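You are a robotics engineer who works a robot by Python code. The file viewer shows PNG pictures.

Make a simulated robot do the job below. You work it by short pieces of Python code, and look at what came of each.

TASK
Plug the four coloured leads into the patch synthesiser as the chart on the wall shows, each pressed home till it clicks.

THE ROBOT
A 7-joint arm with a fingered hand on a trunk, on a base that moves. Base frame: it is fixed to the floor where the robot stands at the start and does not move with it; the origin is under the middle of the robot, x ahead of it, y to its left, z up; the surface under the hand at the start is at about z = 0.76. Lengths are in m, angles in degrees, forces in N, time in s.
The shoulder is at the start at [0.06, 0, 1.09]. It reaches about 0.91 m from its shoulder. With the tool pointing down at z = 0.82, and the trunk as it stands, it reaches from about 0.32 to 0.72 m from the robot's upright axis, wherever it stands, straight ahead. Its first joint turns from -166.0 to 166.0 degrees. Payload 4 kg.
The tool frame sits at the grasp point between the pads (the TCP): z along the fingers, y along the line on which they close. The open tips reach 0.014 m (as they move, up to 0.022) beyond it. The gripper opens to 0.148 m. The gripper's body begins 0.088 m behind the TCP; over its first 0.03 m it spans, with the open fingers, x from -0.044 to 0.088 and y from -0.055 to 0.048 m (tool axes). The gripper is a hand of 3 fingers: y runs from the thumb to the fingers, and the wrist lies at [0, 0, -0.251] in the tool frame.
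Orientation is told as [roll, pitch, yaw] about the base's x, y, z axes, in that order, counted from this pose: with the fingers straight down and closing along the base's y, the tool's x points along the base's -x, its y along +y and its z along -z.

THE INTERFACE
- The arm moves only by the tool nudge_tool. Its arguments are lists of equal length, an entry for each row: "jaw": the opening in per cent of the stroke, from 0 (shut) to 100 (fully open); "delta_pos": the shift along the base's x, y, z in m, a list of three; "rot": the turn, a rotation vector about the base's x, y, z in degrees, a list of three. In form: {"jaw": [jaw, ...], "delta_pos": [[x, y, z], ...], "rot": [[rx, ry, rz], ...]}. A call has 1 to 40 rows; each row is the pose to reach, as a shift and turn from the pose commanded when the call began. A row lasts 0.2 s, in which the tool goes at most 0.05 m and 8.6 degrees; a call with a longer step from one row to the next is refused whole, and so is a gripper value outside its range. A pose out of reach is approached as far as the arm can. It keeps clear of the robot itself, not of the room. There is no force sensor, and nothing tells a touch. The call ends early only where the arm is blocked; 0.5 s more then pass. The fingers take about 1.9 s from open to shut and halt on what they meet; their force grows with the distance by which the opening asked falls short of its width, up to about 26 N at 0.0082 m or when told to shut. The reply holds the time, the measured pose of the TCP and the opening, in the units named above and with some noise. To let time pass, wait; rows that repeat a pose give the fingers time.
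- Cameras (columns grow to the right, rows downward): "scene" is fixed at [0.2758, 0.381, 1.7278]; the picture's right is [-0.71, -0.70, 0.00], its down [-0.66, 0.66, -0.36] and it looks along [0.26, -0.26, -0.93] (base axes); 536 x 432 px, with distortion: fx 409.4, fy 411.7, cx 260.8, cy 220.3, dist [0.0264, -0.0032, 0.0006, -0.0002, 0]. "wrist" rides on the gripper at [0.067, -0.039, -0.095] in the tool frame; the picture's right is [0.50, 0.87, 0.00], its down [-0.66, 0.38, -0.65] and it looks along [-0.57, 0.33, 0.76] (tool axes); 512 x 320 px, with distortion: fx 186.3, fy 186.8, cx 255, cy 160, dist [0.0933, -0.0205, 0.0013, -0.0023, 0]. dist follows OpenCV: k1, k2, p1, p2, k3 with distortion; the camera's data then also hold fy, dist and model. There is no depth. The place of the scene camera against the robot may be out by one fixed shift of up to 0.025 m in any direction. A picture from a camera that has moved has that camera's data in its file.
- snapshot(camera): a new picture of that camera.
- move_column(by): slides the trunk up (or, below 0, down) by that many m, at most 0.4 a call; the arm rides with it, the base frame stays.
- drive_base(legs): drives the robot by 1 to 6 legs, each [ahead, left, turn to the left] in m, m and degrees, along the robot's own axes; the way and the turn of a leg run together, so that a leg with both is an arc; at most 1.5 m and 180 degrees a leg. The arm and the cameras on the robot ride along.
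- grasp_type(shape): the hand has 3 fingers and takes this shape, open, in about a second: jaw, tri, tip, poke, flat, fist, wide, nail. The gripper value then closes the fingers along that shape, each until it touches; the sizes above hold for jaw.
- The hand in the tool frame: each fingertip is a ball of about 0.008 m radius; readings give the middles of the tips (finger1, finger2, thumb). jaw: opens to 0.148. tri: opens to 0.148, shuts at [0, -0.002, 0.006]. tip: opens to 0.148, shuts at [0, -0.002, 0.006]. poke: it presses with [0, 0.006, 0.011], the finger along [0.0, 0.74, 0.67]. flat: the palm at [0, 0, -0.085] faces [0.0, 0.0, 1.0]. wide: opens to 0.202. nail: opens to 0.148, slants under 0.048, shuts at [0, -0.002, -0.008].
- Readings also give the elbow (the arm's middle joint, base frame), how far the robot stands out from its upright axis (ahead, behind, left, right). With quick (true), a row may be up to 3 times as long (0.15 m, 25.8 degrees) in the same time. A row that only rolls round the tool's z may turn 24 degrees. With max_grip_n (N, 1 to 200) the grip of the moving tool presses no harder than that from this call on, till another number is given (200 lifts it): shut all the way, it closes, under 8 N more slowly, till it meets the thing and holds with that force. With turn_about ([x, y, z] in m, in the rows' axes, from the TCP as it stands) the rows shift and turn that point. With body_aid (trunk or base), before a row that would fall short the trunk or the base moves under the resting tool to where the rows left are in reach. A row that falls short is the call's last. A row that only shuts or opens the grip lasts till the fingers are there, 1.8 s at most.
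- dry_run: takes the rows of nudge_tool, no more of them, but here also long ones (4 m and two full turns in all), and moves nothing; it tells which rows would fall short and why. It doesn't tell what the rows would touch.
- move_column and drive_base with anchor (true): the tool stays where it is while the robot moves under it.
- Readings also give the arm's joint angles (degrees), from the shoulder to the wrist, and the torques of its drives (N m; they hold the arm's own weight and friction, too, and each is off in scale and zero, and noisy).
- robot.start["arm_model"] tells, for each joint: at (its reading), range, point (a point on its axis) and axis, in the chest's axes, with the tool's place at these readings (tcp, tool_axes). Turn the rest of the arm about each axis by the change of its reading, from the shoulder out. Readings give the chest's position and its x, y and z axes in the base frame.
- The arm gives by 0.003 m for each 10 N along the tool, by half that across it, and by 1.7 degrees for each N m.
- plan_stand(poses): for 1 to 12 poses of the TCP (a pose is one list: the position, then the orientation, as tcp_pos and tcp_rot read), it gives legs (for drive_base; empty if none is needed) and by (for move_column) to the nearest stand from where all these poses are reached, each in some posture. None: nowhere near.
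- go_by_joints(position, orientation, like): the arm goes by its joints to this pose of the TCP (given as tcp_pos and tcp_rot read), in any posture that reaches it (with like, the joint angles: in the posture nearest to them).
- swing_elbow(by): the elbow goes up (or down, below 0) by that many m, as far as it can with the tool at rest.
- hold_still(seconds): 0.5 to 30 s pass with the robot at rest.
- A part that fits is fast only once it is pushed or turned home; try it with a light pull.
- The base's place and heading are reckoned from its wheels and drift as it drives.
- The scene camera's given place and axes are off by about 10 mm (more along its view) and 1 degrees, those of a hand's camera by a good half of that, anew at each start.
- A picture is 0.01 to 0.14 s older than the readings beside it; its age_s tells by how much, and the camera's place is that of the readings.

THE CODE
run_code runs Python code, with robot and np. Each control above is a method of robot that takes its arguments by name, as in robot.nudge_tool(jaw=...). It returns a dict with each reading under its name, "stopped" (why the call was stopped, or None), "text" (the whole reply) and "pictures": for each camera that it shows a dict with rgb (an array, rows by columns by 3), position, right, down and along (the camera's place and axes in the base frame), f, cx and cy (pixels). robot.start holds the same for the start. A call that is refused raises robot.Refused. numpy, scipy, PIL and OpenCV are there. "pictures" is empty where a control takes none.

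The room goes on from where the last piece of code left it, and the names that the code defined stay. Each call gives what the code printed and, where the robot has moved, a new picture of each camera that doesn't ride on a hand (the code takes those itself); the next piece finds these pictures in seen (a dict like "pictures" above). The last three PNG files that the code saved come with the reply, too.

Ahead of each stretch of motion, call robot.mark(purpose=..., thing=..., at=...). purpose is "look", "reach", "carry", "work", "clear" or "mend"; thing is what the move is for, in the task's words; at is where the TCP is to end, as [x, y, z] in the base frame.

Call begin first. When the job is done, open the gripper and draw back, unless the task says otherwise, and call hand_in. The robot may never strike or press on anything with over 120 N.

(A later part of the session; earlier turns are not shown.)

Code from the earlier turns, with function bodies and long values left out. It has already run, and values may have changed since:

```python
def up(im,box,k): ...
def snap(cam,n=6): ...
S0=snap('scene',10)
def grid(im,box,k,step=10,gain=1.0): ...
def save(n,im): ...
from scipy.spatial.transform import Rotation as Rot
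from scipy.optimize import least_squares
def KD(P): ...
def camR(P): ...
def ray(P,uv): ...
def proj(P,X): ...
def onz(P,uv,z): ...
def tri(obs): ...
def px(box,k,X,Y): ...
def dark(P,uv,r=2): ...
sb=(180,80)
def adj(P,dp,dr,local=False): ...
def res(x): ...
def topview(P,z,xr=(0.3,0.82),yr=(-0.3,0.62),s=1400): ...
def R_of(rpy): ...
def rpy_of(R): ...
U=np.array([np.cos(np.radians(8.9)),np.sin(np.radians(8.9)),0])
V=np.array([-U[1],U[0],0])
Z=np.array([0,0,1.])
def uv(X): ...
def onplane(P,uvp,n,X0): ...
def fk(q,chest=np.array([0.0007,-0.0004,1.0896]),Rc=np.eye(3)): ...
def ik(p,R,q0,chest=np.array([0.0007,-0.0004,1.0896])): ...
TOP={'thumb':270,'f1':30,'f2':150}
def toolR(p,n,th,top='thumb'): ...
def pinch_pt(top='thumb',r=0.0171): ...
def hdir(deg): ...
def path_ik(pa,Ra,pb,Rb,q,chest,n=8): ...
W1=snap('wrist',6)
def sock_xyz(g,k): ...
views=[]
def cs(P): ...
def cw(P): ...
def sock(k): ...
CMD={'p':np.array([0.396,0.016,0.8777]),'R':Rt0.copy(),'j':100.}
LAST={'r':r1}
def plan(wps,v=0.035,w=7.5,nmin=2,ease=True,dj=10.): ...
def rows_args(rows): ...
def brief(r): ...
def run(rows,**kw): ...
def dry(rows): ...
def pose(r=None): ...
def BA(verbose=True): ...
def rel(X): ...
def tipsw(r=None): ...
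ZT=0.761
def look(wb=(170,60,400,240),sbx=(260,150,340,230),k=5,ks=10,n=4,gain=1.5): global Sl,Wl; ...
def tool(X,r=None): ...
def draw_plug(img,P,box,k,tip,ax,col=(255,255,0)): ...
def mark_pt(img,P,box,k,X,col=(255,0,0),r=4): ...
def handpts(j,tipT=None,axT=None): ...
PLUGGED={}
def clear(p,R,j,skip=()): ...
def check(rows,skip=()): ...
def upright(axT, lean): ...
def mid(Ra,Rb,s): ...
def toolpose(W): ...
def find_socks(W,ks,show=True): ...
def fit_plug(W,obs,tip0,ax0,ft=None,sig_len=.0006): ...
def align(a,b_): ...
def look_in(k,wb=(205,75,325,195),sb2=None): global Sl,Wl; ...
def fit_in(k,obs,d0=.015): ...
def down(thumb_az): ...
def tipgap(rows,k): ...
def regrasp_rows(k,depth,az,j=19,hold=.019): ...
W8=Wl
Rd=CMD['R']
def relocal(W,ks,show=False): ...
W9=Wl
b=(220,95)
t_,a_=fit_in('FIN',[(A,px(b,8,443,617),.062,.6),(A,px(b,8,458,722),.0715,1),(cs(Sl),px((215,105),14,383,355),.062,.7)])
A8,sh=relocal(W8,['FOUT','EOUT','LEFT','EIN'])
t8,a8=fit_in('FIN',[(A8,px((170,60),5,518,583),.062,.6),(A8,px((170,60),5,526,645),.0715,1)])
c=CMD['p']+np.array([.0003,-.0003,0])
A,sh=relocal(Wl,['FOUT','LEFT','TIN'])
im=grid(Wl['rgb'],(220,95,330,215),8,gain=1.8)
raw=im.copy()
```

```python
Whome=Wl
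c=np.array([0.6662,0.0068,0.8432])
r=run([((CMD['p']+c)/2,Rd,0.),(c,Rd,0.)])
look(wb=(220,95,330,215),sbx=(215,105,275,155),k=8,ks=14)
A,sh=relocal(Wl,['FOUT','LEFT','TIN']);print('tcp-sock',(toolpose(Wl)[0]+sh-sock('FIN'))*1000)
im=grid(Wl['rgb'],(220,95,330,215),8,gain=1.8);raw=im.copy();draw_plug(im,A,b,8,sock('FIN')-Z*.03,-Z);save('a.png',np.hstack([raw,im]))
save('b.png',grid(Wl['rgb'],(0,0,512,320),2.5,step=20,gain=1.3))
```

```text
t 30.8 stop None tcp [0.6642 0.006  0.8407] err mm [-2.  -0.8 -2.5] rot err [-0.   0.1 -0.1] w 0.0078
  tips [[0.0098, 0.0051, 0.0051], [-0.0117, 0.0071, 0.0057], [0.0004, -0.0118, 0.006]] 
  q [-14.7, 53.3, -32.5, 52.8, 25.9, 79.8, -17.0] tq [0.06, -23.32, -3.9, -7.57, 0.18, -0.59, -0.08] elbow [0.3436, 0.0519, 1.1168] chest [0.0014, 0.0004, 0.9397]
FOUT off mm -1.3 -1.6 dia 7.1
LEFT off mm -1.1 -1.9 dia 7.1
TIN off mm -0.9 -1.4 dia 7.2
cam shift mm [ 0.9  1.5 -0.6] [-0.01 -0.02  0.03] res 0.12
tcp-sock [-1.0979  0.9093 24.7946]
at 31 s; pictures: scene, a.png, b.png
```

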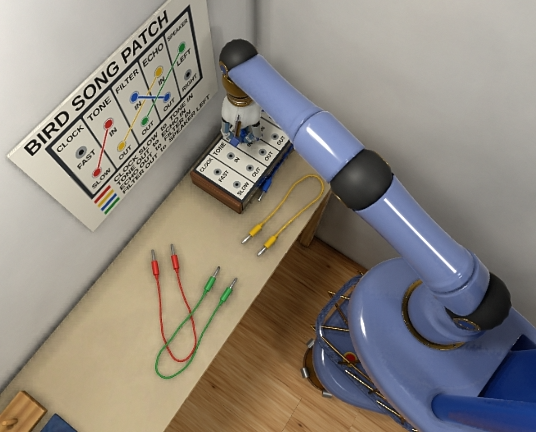

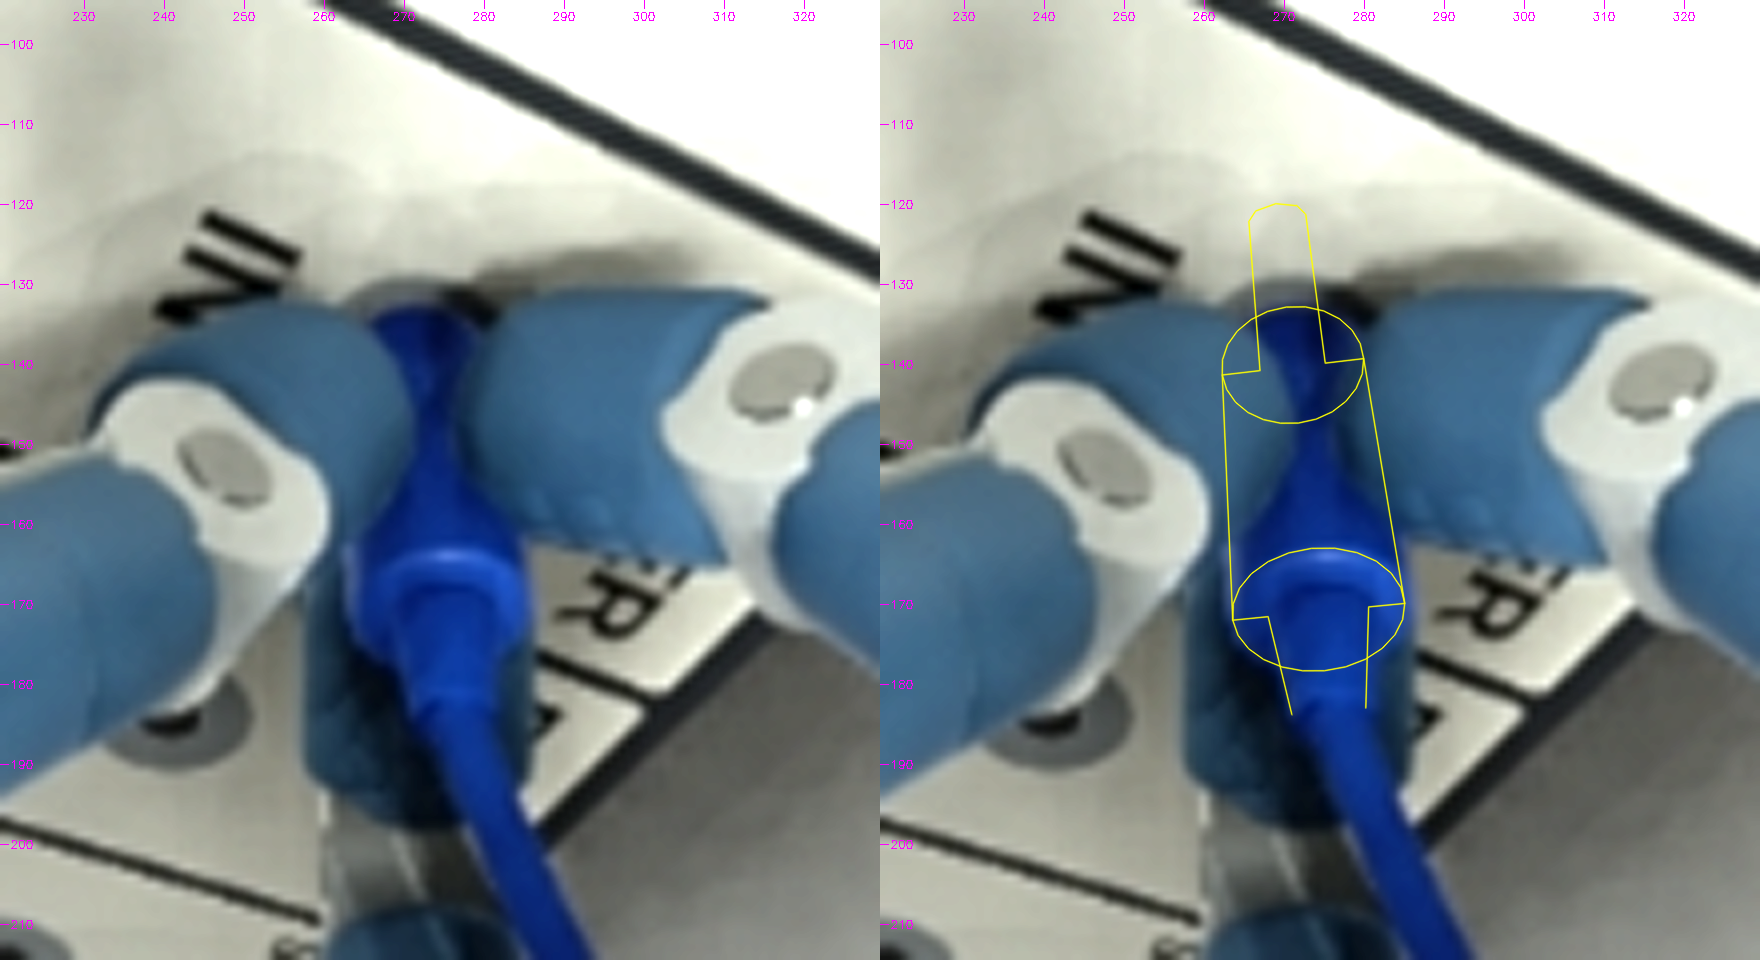

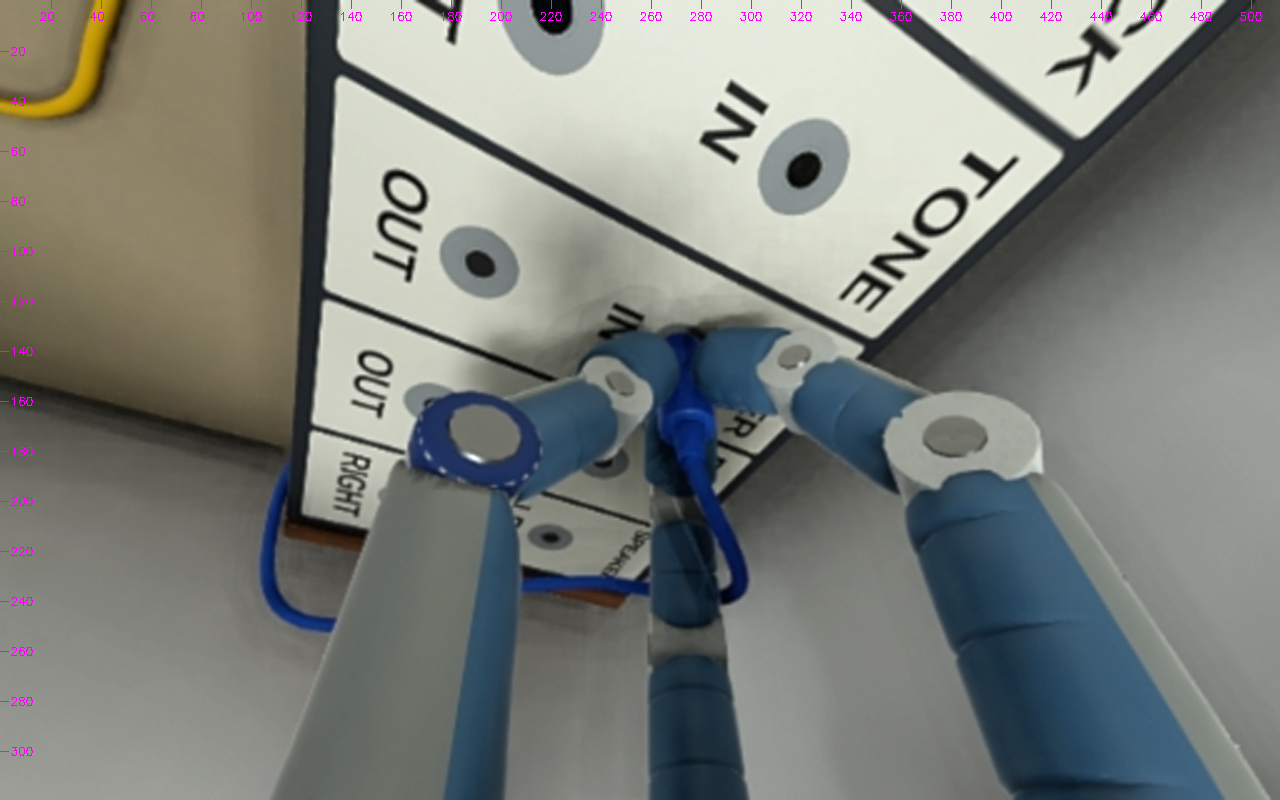

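```python
PLUGGED['FIN']='blue';BA()
Sl=snap('scene',10)
save('a.png',topview(cs(Sl),.767,(0.42,0.62),(-0.1,0.22),4000))
save('b.png',grid(Sl['rgb'],(235,140,315,220),12,gain=1.4))
print(uv(sock('SLOW')),uv(onz(cs(S0),[px(sb,6,362,802)],.7605)),uv(onz(cw(W1),[px((0,0),2.5,697,503),px((0,0),2.5,500,452),px((0,0),2.5,380,421)],.7605)))
```

```text
s 36 rms 0.29 jit [ 0.  0. -0.] [ 0. -0.  0.]
w 35 rms 0.27 jit [-0.  -0.3 -0.2] [0.04 0.   0.01]
w 24 rms 0.28 jit [-0.   0.2  0.3] [-0.03 -0.    0.03]
w 8 rms 0.45 jit [-0.   0.1 -0.3] [-0.01 -0.01 -0.02]
w 5 rms 0.12 jit [-0.3  0.4  0.5] [-0.04 -0.02 -0.01]
w 5 rms 0.25 jit [ 0.  -0.   0.1] [ 0. -0.  0.]
w 4 rms 0.17 jit [ 0.2 -0.7 -0.4] [ 0.03  0.02 -0.01]
tip [-1.1 -0.9] tip [ 0.7 -0.1] tip [-0.9 -0.7] tip [0.7 1.5] wtip [-2.   1.2] wtip [ 0.3 -5.2] wtip [2.1 1.7] 
scene [-0.0164 -0.0009 -0.0208] [ 0.0508  0.9151 -0.8304] wrist [-0.011  -0.0051  0.005 ] [-0.2671 -0.1047 -0.1678]
zplug 0.7668393183486714 grid [0.5926 0.1049 0.8149 0.1553 0.0581 0.0542]
sd [0.0043 0.0039 0.0037 0.0042 0.0047 0.0024 0.0005 0.0005 0.0005 0.0018 0.0019 0.002  0.0008 0.0005 0.0005 0.0006 0.0025 0.0002 0.0002]
[0.6017 0.0119 0.8149] [[0.5648 0.0516 0.7605]] [[ 0.5655  0.0531  0.7605]
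 [ 0.5635 -0.0877  0.7605]
 [ 0.5613 -0.1575  0.7605]]
at 31 s; pictures: a.png, b.png
```

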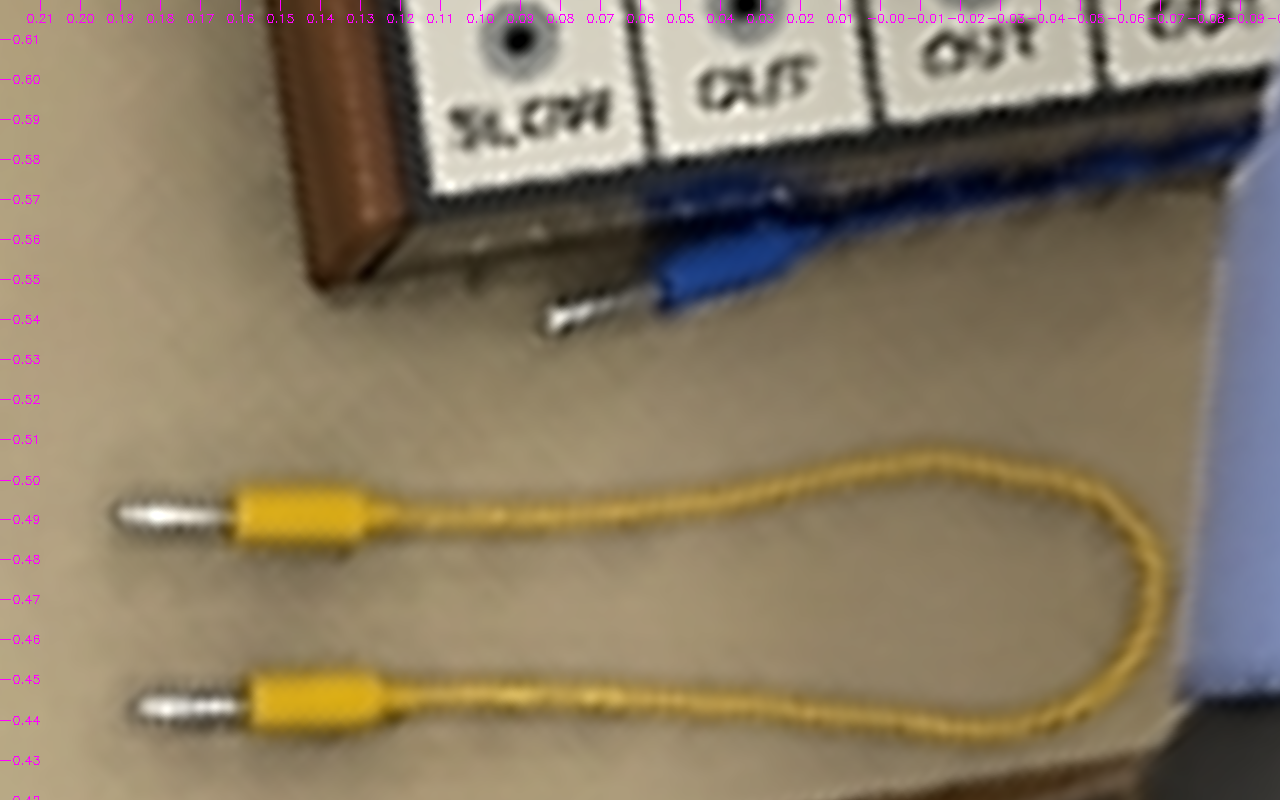

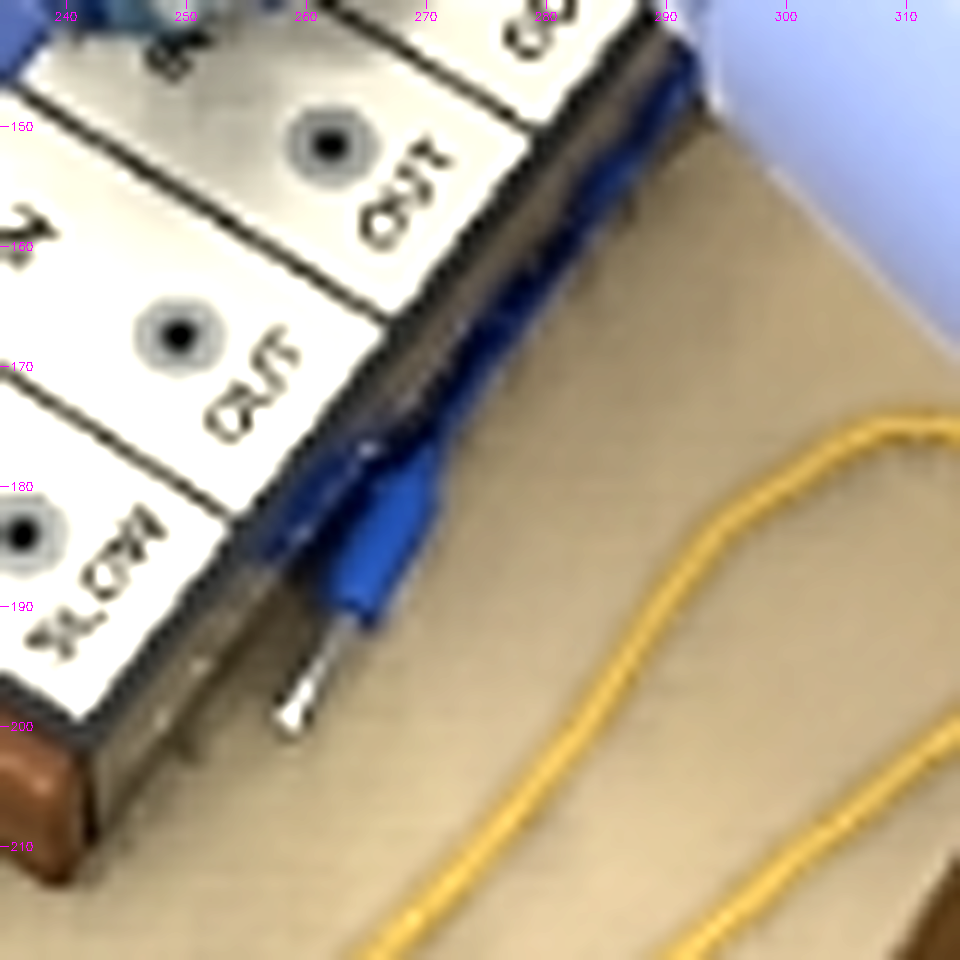

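```python
top=CMD['p']+Z*.085-U*.005
robot.mark(purpose='clear',thing='blue lead plug in FILTER IN',at=list(top))
rows=[(CMD['p']-Z*.002,Rd,18.)]+plan([(CMD['p']+Z*.04,Rd,20.),(top,Rd,20.)],v=.025)[1:]
for i in range(1,len(rows)): rows[i]=(rows[i][0],rows[i][1],20.)
check(rows,['FIN']);r=run(rows)
look(wb=(0,0,512,320),sbx=(200,70,350,230),k=2.5,ks=7,gain=1.3)
```

```text
rows 6 {'table': (66, 0, 0), 'back': (43, 0, 18), 'right': (126, 1, 9), 'box': (11, 0, 0)}
t 32.4 stop None tcp [0.6609 0.0064 0.928 ] err mm [-0.4  0.4 -0.2] rot err [ 0.   0.  -0.1] w 0.0318
  tips [[0.0198, 0.0113, 0.0048], [-0.0195, 0.0107, 0.0055], [0.0003, -0.0233, 0.0057]] 
  q [-11.6, 51.3, -32.1, 39.6, 24.5, 93.3, -14.2] tq [0.21, -18.46, -2.24, -5.91, -0.02, 0.06, -0.06] elbow [0.3387, 0.0367, 1.1231] chest [0.0011, 0.0005, 0.94]
at 33 s; pictures: scene, a.png, b.png
```

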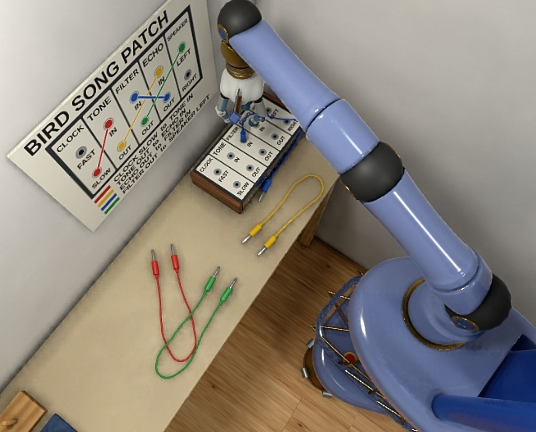

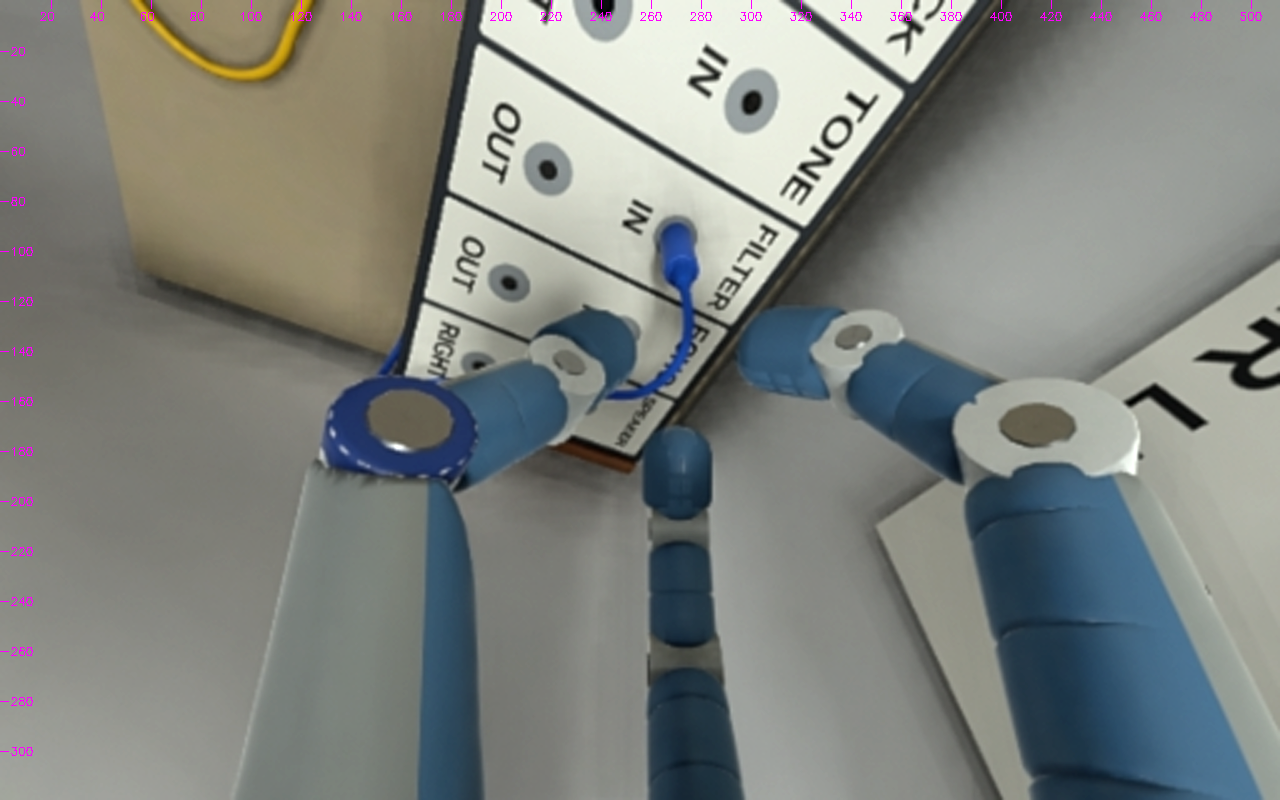

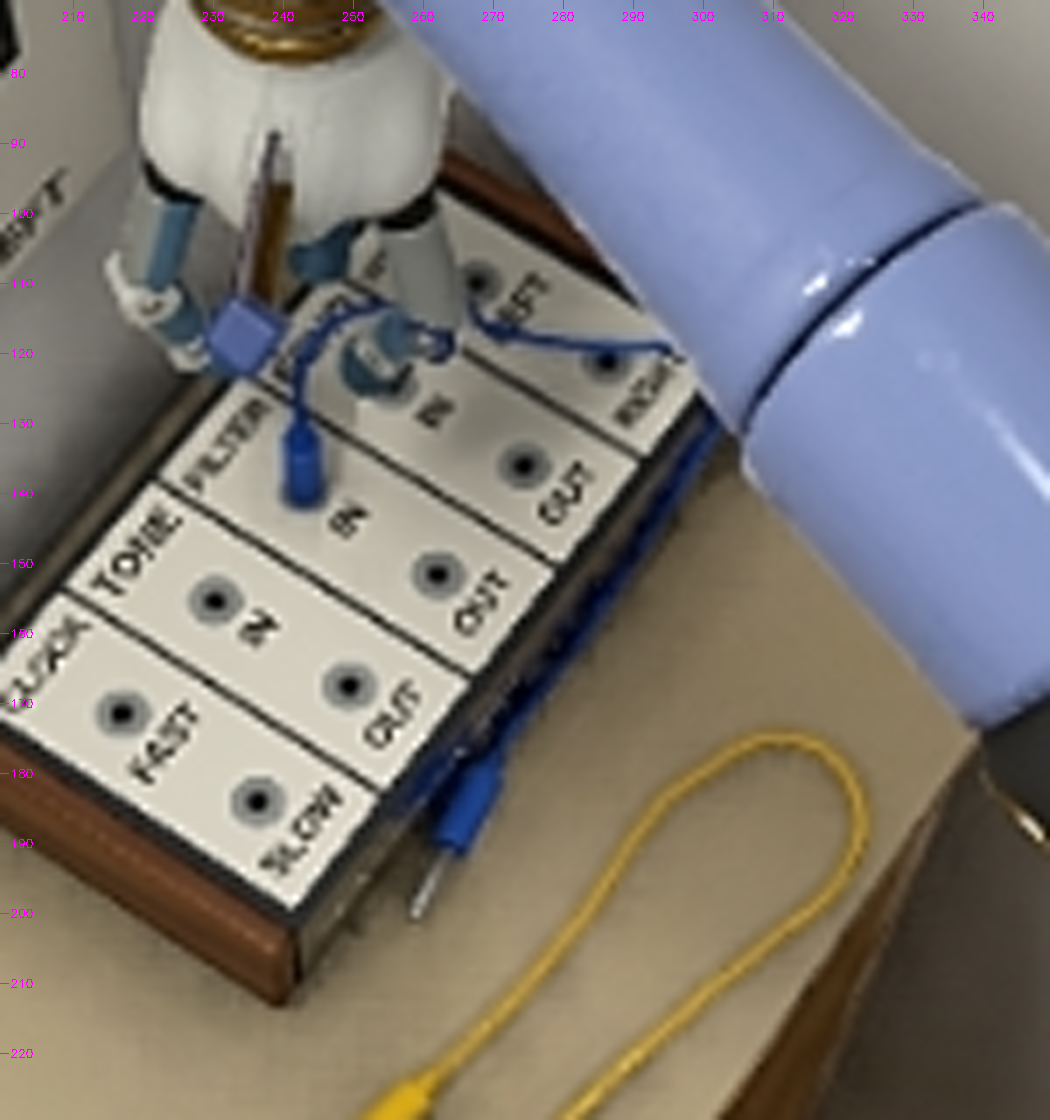

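```python
W10=Wl;o10=find_socks(W10,['FOUT','EOUT','TIN'],False);views.append(('w',W10,o10));BA(False)
print('front edge',uv(onz(cw(W10),[px((0,0),2.5,*q) for q in [(467,20),(440,170),(410,310)]],.8149)))
def UVZ(u,v,z): return U*u+V*v+Z*z
def tipT_of(name,j):
    a=np.radians(TOP[name]);r=.008+j*.00074;return np.array([r*np.cos(a),r*np.sin(a),.0055])
UW=0.5635
def rakeR(psi,roll=4.):
    h=hdir(98.9-psi);n=Rot.from_rotvec(h*np.radians(roll)).apply(Z);return toolR(h,n,45,'f1')
Rk=rakeR(37)
for nme in TOP: print(nme,uv(Rk@(tipT_of(nme,38)-tipT_of('f2',38))))
def at_far(u,v,z,R,j): return (UVZ(u,v,z)-R@tipT_of('f2',j),R,j)
w1=at_far(UW-.018,.010,.795,Rk,38)
pm=(CMD['p']+w1[0])/2+Z*.035-U*.01
rows=plan([(pm,mid(CMD['R'],Rk,.55),30),w1],v=.035);check(rows);dry(rows)
check([at_far(UW-.0095,-.06,.7695,Rk,38)])
```

```text
FOUT off mm -0.9 0.4 dia 7.0
EOUT off mm -0.8 0.7 dia 7.0
TIN off mm -1.0 0.3 dia 7.1
front edge [[ 0.5636 -0.0668  0.8149]
 [ 0.5639 -0.1159  0.8149]
 [ 0.5635 -0.1854  0.8149]]
thumb [-0.0498  0.0376  0.0044]
f1 [0.0003 0.0478 0.0404]
f2 [0. 0. 0.]
rows 9 {'table': (26, 8, 6), 'back': (60, 0, 18), 'right': (116, 4, 20), 'box': (3, 7, 6), 'FIN': (46, 1, 6)}
every row is in reach
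fingertips at the last pose, as now bent (base frame): [[0.525, 0.133, 0.827], [0.529, 0.104, 0.8], [0.494, 0.123, 0.803]]
rows 1 {'table': (0, 0, 6), 'back': (186, 0, 0), 'right': (52, 0, 20), 'box': (-2, 0, 0), 'FIN': (92, 0, 7)}
at 33 s; pictures: scene
```

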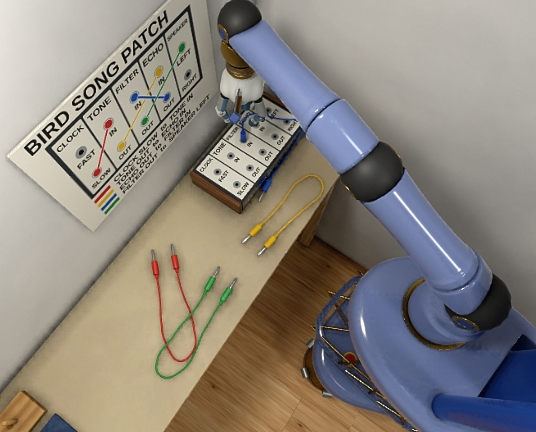

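```python
def clear(p,R,j,skip=()):
    H=handpts(j);X=uv(p+H[:,:3]@R.T);rad=H[:,3]
    s=uv(sock('SLOW'));lo=np.array([UW,s[1]-.262,.75]);hi=np.array([s[0]+.118,s[1]+.043,s[2]+.0005])
    d={'table':np.where(X[:,0]>.40,X[:,2]-ZT,1)-rad,'back':.748-X[:,0]-rad,'right':X[:,1]+.278-rad,'box':np.linalg.norm(np.maximum(0,np.maximum(lo-X,X-hi)),axis=1)-rad}
    for k in PLUGGED:
        if k in skip: continue
        c=uv(sock(k));d[k]=np.linalg.norm(np.c_[X[:,:2]-c[:2],np.maximum(0,X[:,2]-c[2]-.045)],axis=1)-rad-.0065
    return {k:(v.min(),int(v.argmin())) for k,v in d.items()}
Rk=rakeR(35)
w1=at_far(UW-.017,.008,.792,Rk,38);w0=at_far(UW-.012,.004,.85,mid(CMD['R'],Rk,.85),36)
pm=(CMD['p']+w0[0])/2+Z*.022
rows=plan([(pm,mid(CMD['R'],Rk,.45),28),w0,w1],v=.035);check(rows)
robot.mark(purpose='mend',thing='blue lead, plug lying against the synthesiser',at=list(w1[0]))
r=run(rows);print(uv(tipsw()))
look(wb=(100,20,420,300),sbx=(220,130,330,240),k=3.5,ks=8,gain=1.6)
```

```text
rows 9 {'table': (23, 8, 6), 'back': (60, 0, 18), 'right': (116, 8, 20), 'box': (8, 7, 7), 'FIN': (47, 1, 6)}
t 34.8 stop None tcp [0.516  0.1151 0.8097] err mm [ 0.4  1.5 -1.1] rot err [ 0.   0.2 -0.1] w 0.056
  tips [[0.0312, 0.0176, 0.0058], [-0.0318, 0.0188, 0.0058], [-0.0006, -0.036, 0.0049]] 
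  q [-9.6, 26.3, -20.0, 119.6, 75.1, 54.6, -67.3] tq [0.62, -12.99, -1.41, -4.2, 0.4, 0.57, -0.08] elbow [0.2409, 0.019, 1.2271] chest [0.001, 0.0004, 0.9396]
[[0.5455 0.0573 0.8309]
 [0.5478 0.009  0.7905]
 [0.4959 0.0444 0.7954]]
at 35 s; pictures: scene, a.png, b.png
```

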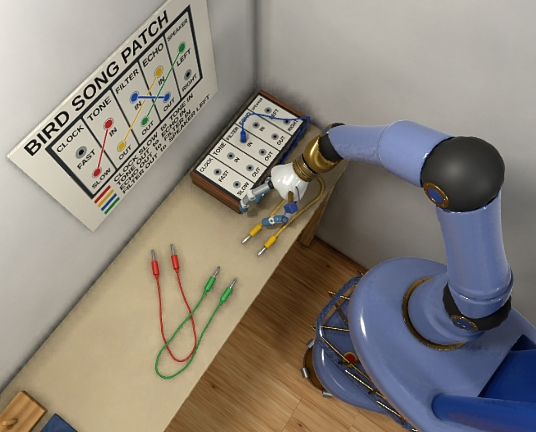

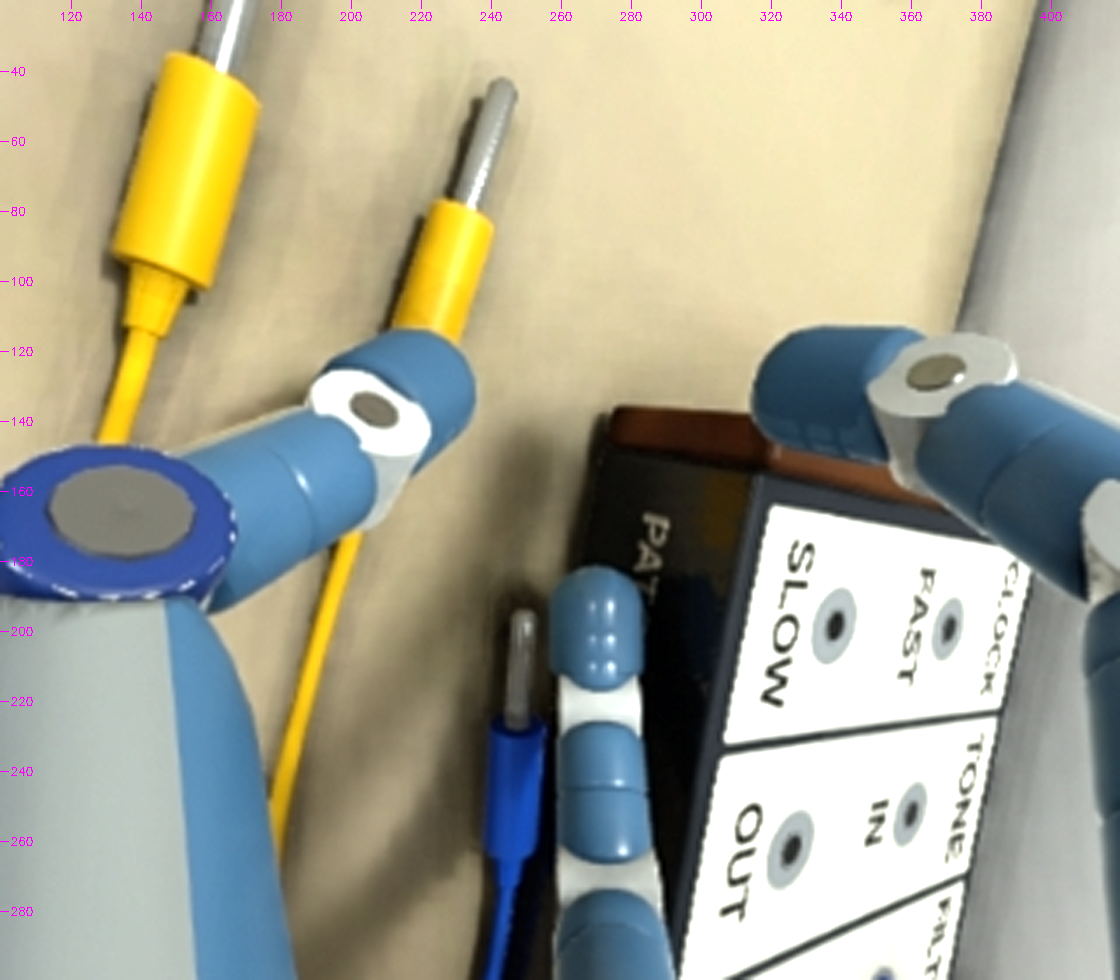

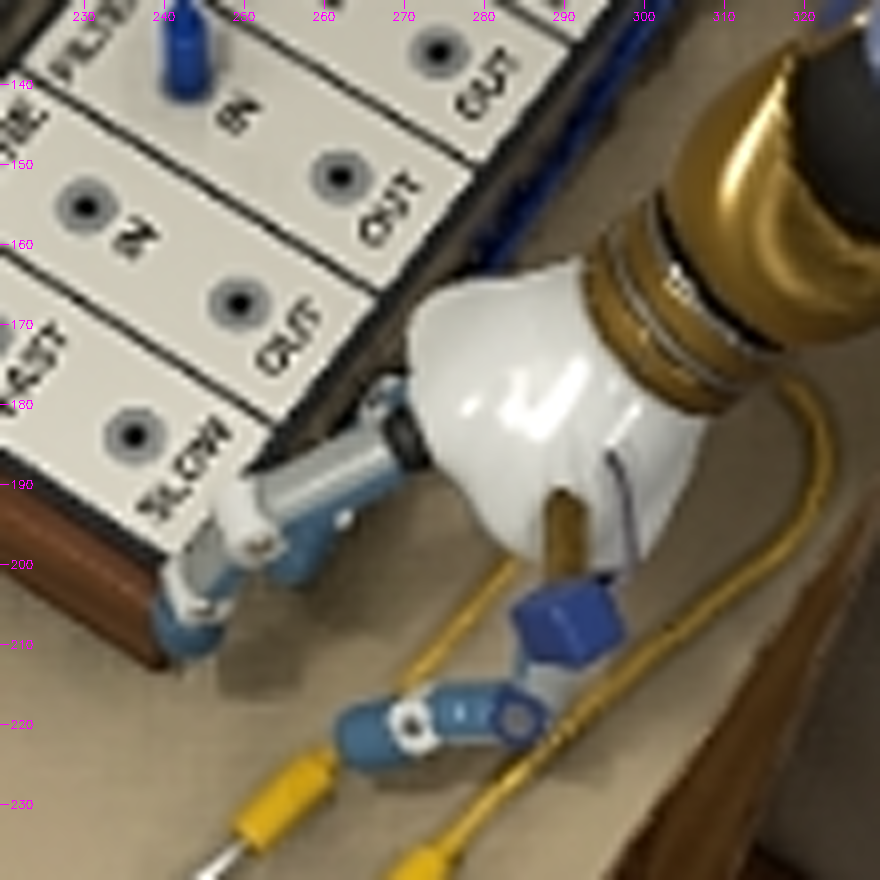

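```python
W11=Wl;o11=find_socks(W11,['SLOW','FAST','TOUT','TIN'],False);views.append(('w',W11,o11));BA()
A,sh=relocal(W11,['SLOW','FAST','TOUT','TIN'])
b=(100,20)
print('plug',uv(onz(A,[px(b,3.5,*q) for q in [(524,610),(517,725),(510,855)]],.767)))
print('foot',uv(onz(A,[px(b,3.5,*q) for q in [(600,450),(578,560),(607,410)]],.7605)),'top',uv(onz(A,[px(b,3.5,*q) for q in [(752,476),(700,760),(770,412)]],.8149)))
print('yellow',uv(onz(A,[px(b,3.5,*q) for q in [(347,540),(310,690),(280,830)]],.7623)))
p,R=toolpose(W11);print('tips',uv(p+sh+np.array(LAST['r']['fingertips'])@R.T),'cmd far',uv(CMD['p']+CMD['R']@tipT_of('f2',38)))
```

```text
SLOW off mm -0.9 0.0 dia 7.1
FAST off mm -0.8 0.0 dia 7.4
TOUT off mm -0.8 0.0 dia 7.2
TIN off mm -0.7 0.1 dia 7.1
s 36 rms 0.29 jit [ 0.  0. -0.] [-0.  0.  0.]
w 35 rms 0.27 jit [-0.  -0.3 -0.1] [0.05 0.   0.01]
w 24 rms 0.27 jit [-0.   0.2  0.3] [-0.03 -0.    0.03]
w 8 rms 0.45 jit [-0.1  0.1 -0.2] [-0.01 -0.01 -0.03]
w 5 rms 0.12 jit [-0.4  0.2  0.3] [-0.03 -0.03 -0.01]
w 5 rms 0.25 jit [-0.  -0.   0.1] [ 0. -0.  0.]
w 4 rms 0.18 jit [ 0.  -0.9 -0.5] [ 0.04  0.01 -0.01]
w 3 rms 0.07 jit [0.2 0.3 0. ] [-0.04  0.02  0.01]
w 4 rms 0.06 jit [ 0.2 -0.   0.1] [0.   0.01 0.  ]
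tip [-1.1 -0.9] tip [ 0.7 -0.2] tip [-0.9 -0.7] tip [0.7 1.4] wtip [-2.   1.1] wtip [ 0.3 -5.3] wtip [2.1 1.6] 
scene [-0.0164 -0.0012 -0.0217] [ 0.0358  0.9249 -0.8039] wrist [-0.011 -0.005  0.005] [-0.2404 -0.0869 -0.1906]
zplug 0.7668380444359821 grid [0.5922 0.1048 0.8149 0.1563 0.058  0.0541]
sd [0.0043 0.0038 0.0034 0.0041 0.0046 0.0023 0.0004 0.0005 0.0005 0.0016 0.0016 0.0018 0.0006 0.0005 0.0004 0.0006 0.0022 0.0002 0.0001]
SLOW off mm -0.4 -0.0 dia 7.1
FAST off mm -0.3 0.0 dia 7.4
TOUT off mm -0.4 -0.1 dia 7.3
TIN off mm -0.2 -0.0 dia 7.1
cam shift mm [ 0.5  0.1 -0. ] [ 0.    0.   -0.01] res 0.06
plug [[ 0.5455 -0.0004  0.767 ]
 [ 0.5503 -0.0301  0.767 ]
 [ 0.5562 -0.0645  0.767 ]]
foot [[0.5653 0.0428 0.7605]
 [0.5652 0.012  0.7605]
 [0.565  0.0538 0.7605]] top [[ 0.5595  0.0421  0.8149]
 [ 0.5612 -0.0164  0.8149]
 [ 0.5608  0.0553  0.8149]]
yellow [[ 0.4996  0.0126  0.7623]
 [ 0.498  -0.0197  0.7623]
 [ 0.4976 -0.0493  0.7623]]
tips [[0.5456 0.0563 0.8305]
 [0.5479 0.0081 0.79  ]
 [0.4959 0.0435 0.7952]] cmd far [0.5465 0.008  0.792 ]
at 35 s; pictures: none, as the robot has not moved
```

```python
UW=.564
wps=[at_far(.5535,.009,.776,Rk,38),at_far(.5540,.004,.7708,Rk,38),at_far(.5535,-.017,.7705,Rk,38),at_far(.528,-.020,.7705,Rk,38)]
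rows=plan(wps,v=.009);check(rows)
robot.mark(purpose='mend',thing='blue lead, plug lying against the synthesiser',at=list(wps[-1][0]))
r=run(rows);print(uv(tipsw()))
look(wb=(100,20,420,320),sbx=(220,130,330,240),k=3.5,ks=8,gain=1.6)
```

```text
rows 10 {'table': (1, 6, 6), 'back': (186, 3, 7), 'right': (87, 7, 20), 'box': (2, 3, 7), 'FIN': (103, 5, 9)}
t 37.3 stop None tcp [0.5023 0.0825 0.7894] err mm [ 0.6 -0.6  0.1] rot err [ 0.   0.2 -0.1] w 0.0566
  tips [[0.0312, 0.0176, 0.0058], [-0.0307, 0.0189, 0.0062], [-0.0006, -0.036, 0.0049]] 
  q [-5.1, 28.4, -20.3, 121.8, 75.5, 56.4, -74.0] tq [-0.31, -12.2, -1.36, -4.08, 0.27, 0.64, 0.01] elbow [0.2503, 0.0064, 1.2195] chest [0.0011, 0.0005, 0.9396]
[[ 0.5269  0.0272  0.8106]
 [ 0.5294 -0.02    0.7706]
 [ 0.4773  0.0143  0.7752]]
at 37 s; pictures: scene, a.png, b.png
```

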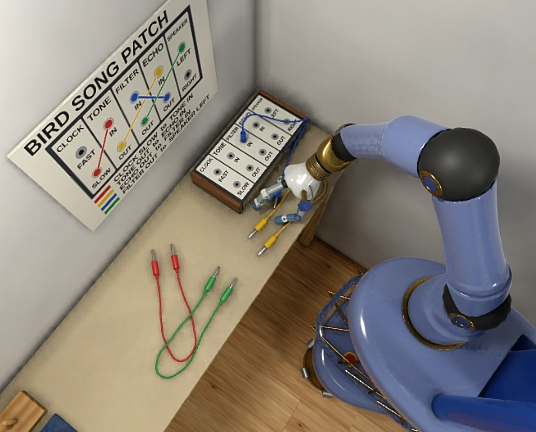

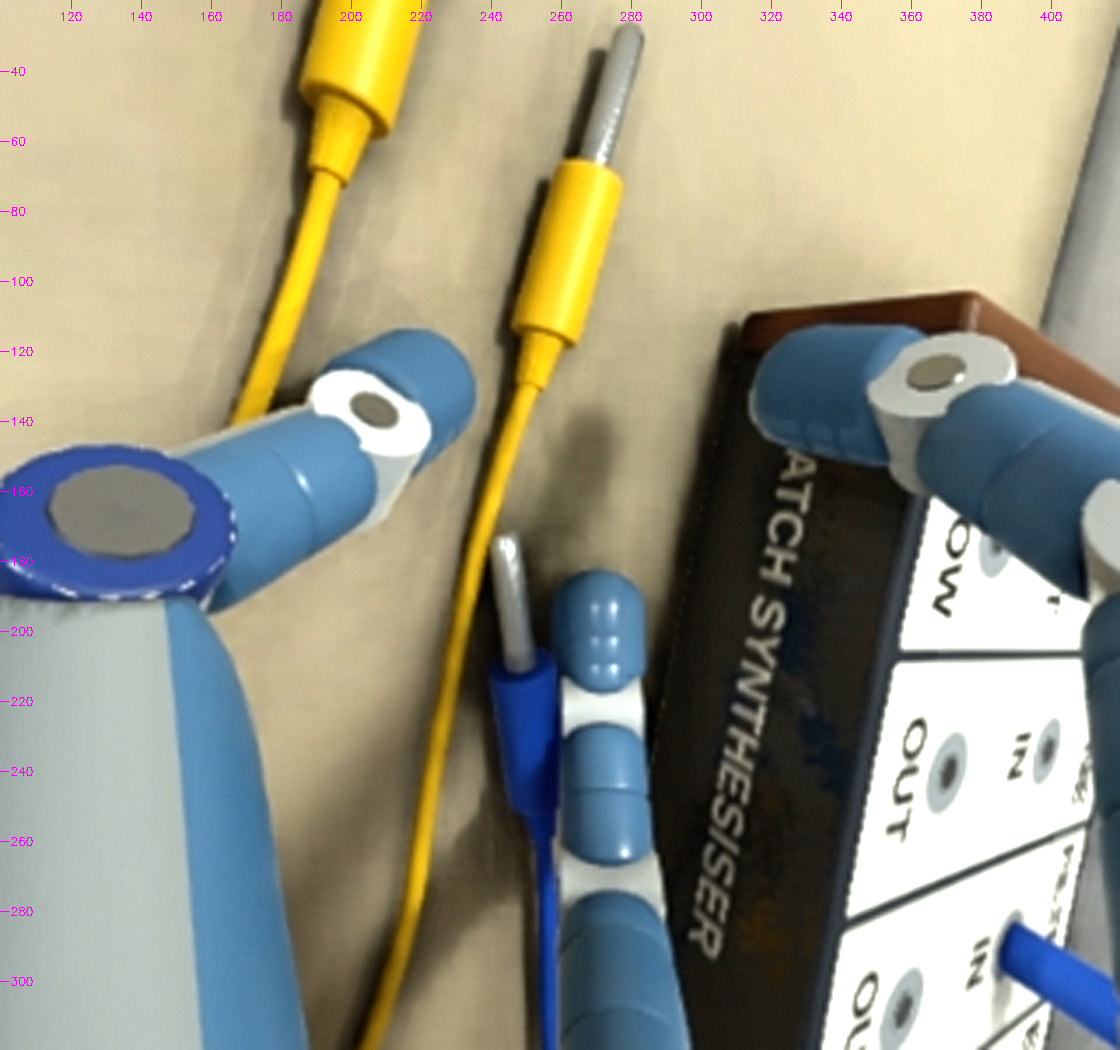

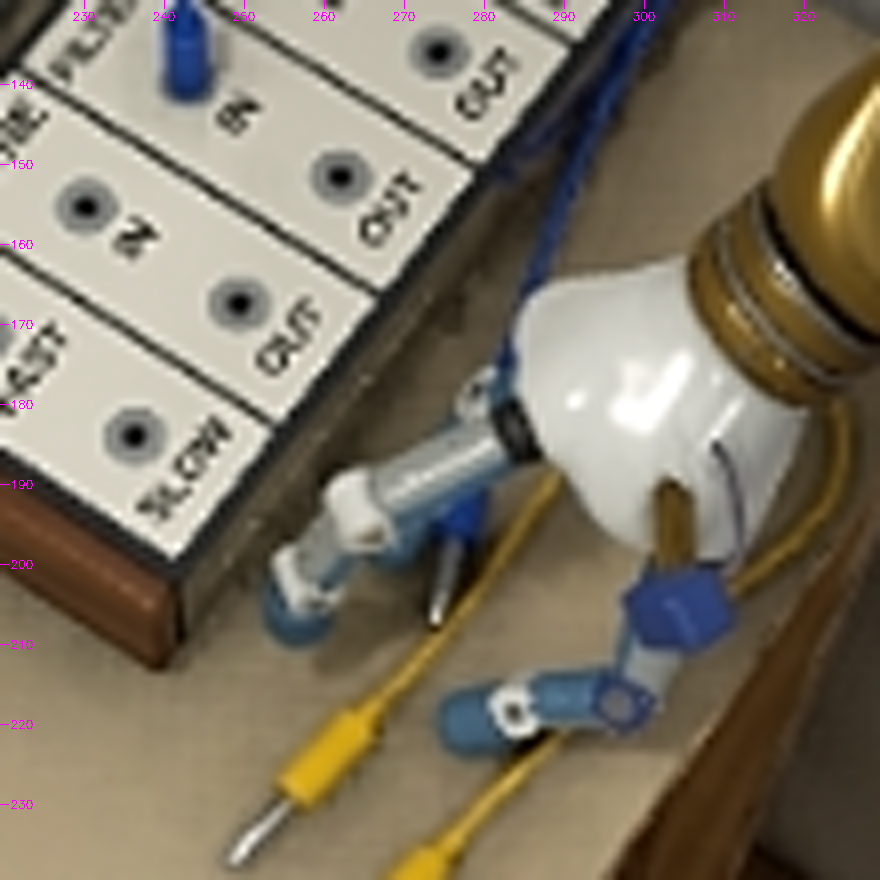

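```python
A,sh=relocal(Wl,['TOUT','TIN','FOUT'])
print('plug',uv(onz(A,[px(b,3.5,*q) for q in [(506,535),(521,668),(537,808)]],.767)))
print('cord',uv(onz(A,[px(b,3.5,*q) for q in [(546,900),(548,1040)]],.763)))
print('yellow',uv(onz(A,[px(b,3.5,*q) for q in [(490,520),(453,680),(425,840),(375,1040)]],.7623)))
print('y1',uv(onz(A,[px(b,3.5,*q) for q in [(633,25),(594,172),(545,335)]],.767)))
```

```text
TOUT off mm 0.4 -0.6 dia 7.5
TIN off mm 1.6 -0.8 dia 7.7
FOUT off mm 0.6 -1.1 dia 7.4
cam shift mm [ 0.5  0.4 -0.3] [-0.    0.03  0.01] res 0.15
plug [[ 0.5031 -0.0071  0.767 ]
 [ 0.5133 -0.0348  0.767 ]
 [ 0.5252 -0.0667  0.767 ]]
cord [[ 0.537  -0.0925  0.763 ]
 [ 0.5464 -0.1283  0.763 ]]
yellow [[ 0.5016 -0.005   0.7623]
 [ 0.5003 -0.0387  0.7623]
 [ 0.5012 -0.0719  0.7623]
 [ 0.499  -0.1112  0.7623]]
y1 [[0.5098 0.0944 0.767 ]
 [0.5073 0.0663 0.767 ]
 [0.5031 0.0334 0.767 ]]
at 37 s; pictures: none, as the robot has not moved
```

```python
def lowmid(top,j): return np.mean([tipT_of(n,j) for n in TOP if n!=top],0)
def at_pinch(u,v,z,R,j,top='f1'): return (UVZ(u,v,z)-R@lowmid(top,j),R,j)
Ra=rakeR(35,0);Rb=rakeR(18,0);Rc=rakeR(2,0)
wps=[at_pinch(.510,-.008,.787,rakeR(35,2),35),at_pinch(.528,-.075,.787,Ra,25),at_pinch(.5305,-.086,.778,Ra,25),at_pinch(.5305,-.0865,.7697,Ra,25)]
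rows=plan(wps,v=.016);check(rows)
print([uv(rows[-1][0]+Ra@tipT_of(n,25)) for n in ('thumb','f2')])
robot.mark(purpose='mend',thing='blue lead, plug lying against the synthesiser',at=list(at_pinch(.504,-.057,.7695,Rc,20)[0]))
r=run(rows);print(uv(tipsw()))
look(wb=(140,20,420,300),sbx=(220,130,330,240),k=4,ks=8,gain=1.6)
```

```text
rows 9 {'table': (0, 8, 6), 'back': (190, 7, 6), 'right': (9, 8, 20), 'box': (6, 7, 6), 'FIN': (95, 7, 6)}
[array([ 0.5117, -0.0733,  0.7697]), array([ 0.5493, -0.0997,  0.7697])]
t 39.5 stop None tcp [0.5386 0.0008 0.7832] err mm [-1.3 -0.7  0.2] rot err [0.2 0.3 0.3] w 0.0377
  tips [[0.0228, 0.0136, 0.0062], [-0.0227, 0.0135, 0.0062], [0.0005, -0.0267, 0.0059]] 
  q [2.3, 35.4, -23.9, 111.2, 72.4, 63.4, -77.8] tq [0.64, -13.59, -2.24, -3.68, 0.3, 0.24, -0.09] elbow [0.2825, -0.0225, 1.1961] chest [0.0011, 0.0005, 0.9396]
[[ 0.5458 -0.0638  0.7976]
 [ 0.5484 -0.0995  0.7695]
 [ 0.5101 -0.0733  0.77  ]]
at 40 s; pictures: scene, a.png, b.png
```

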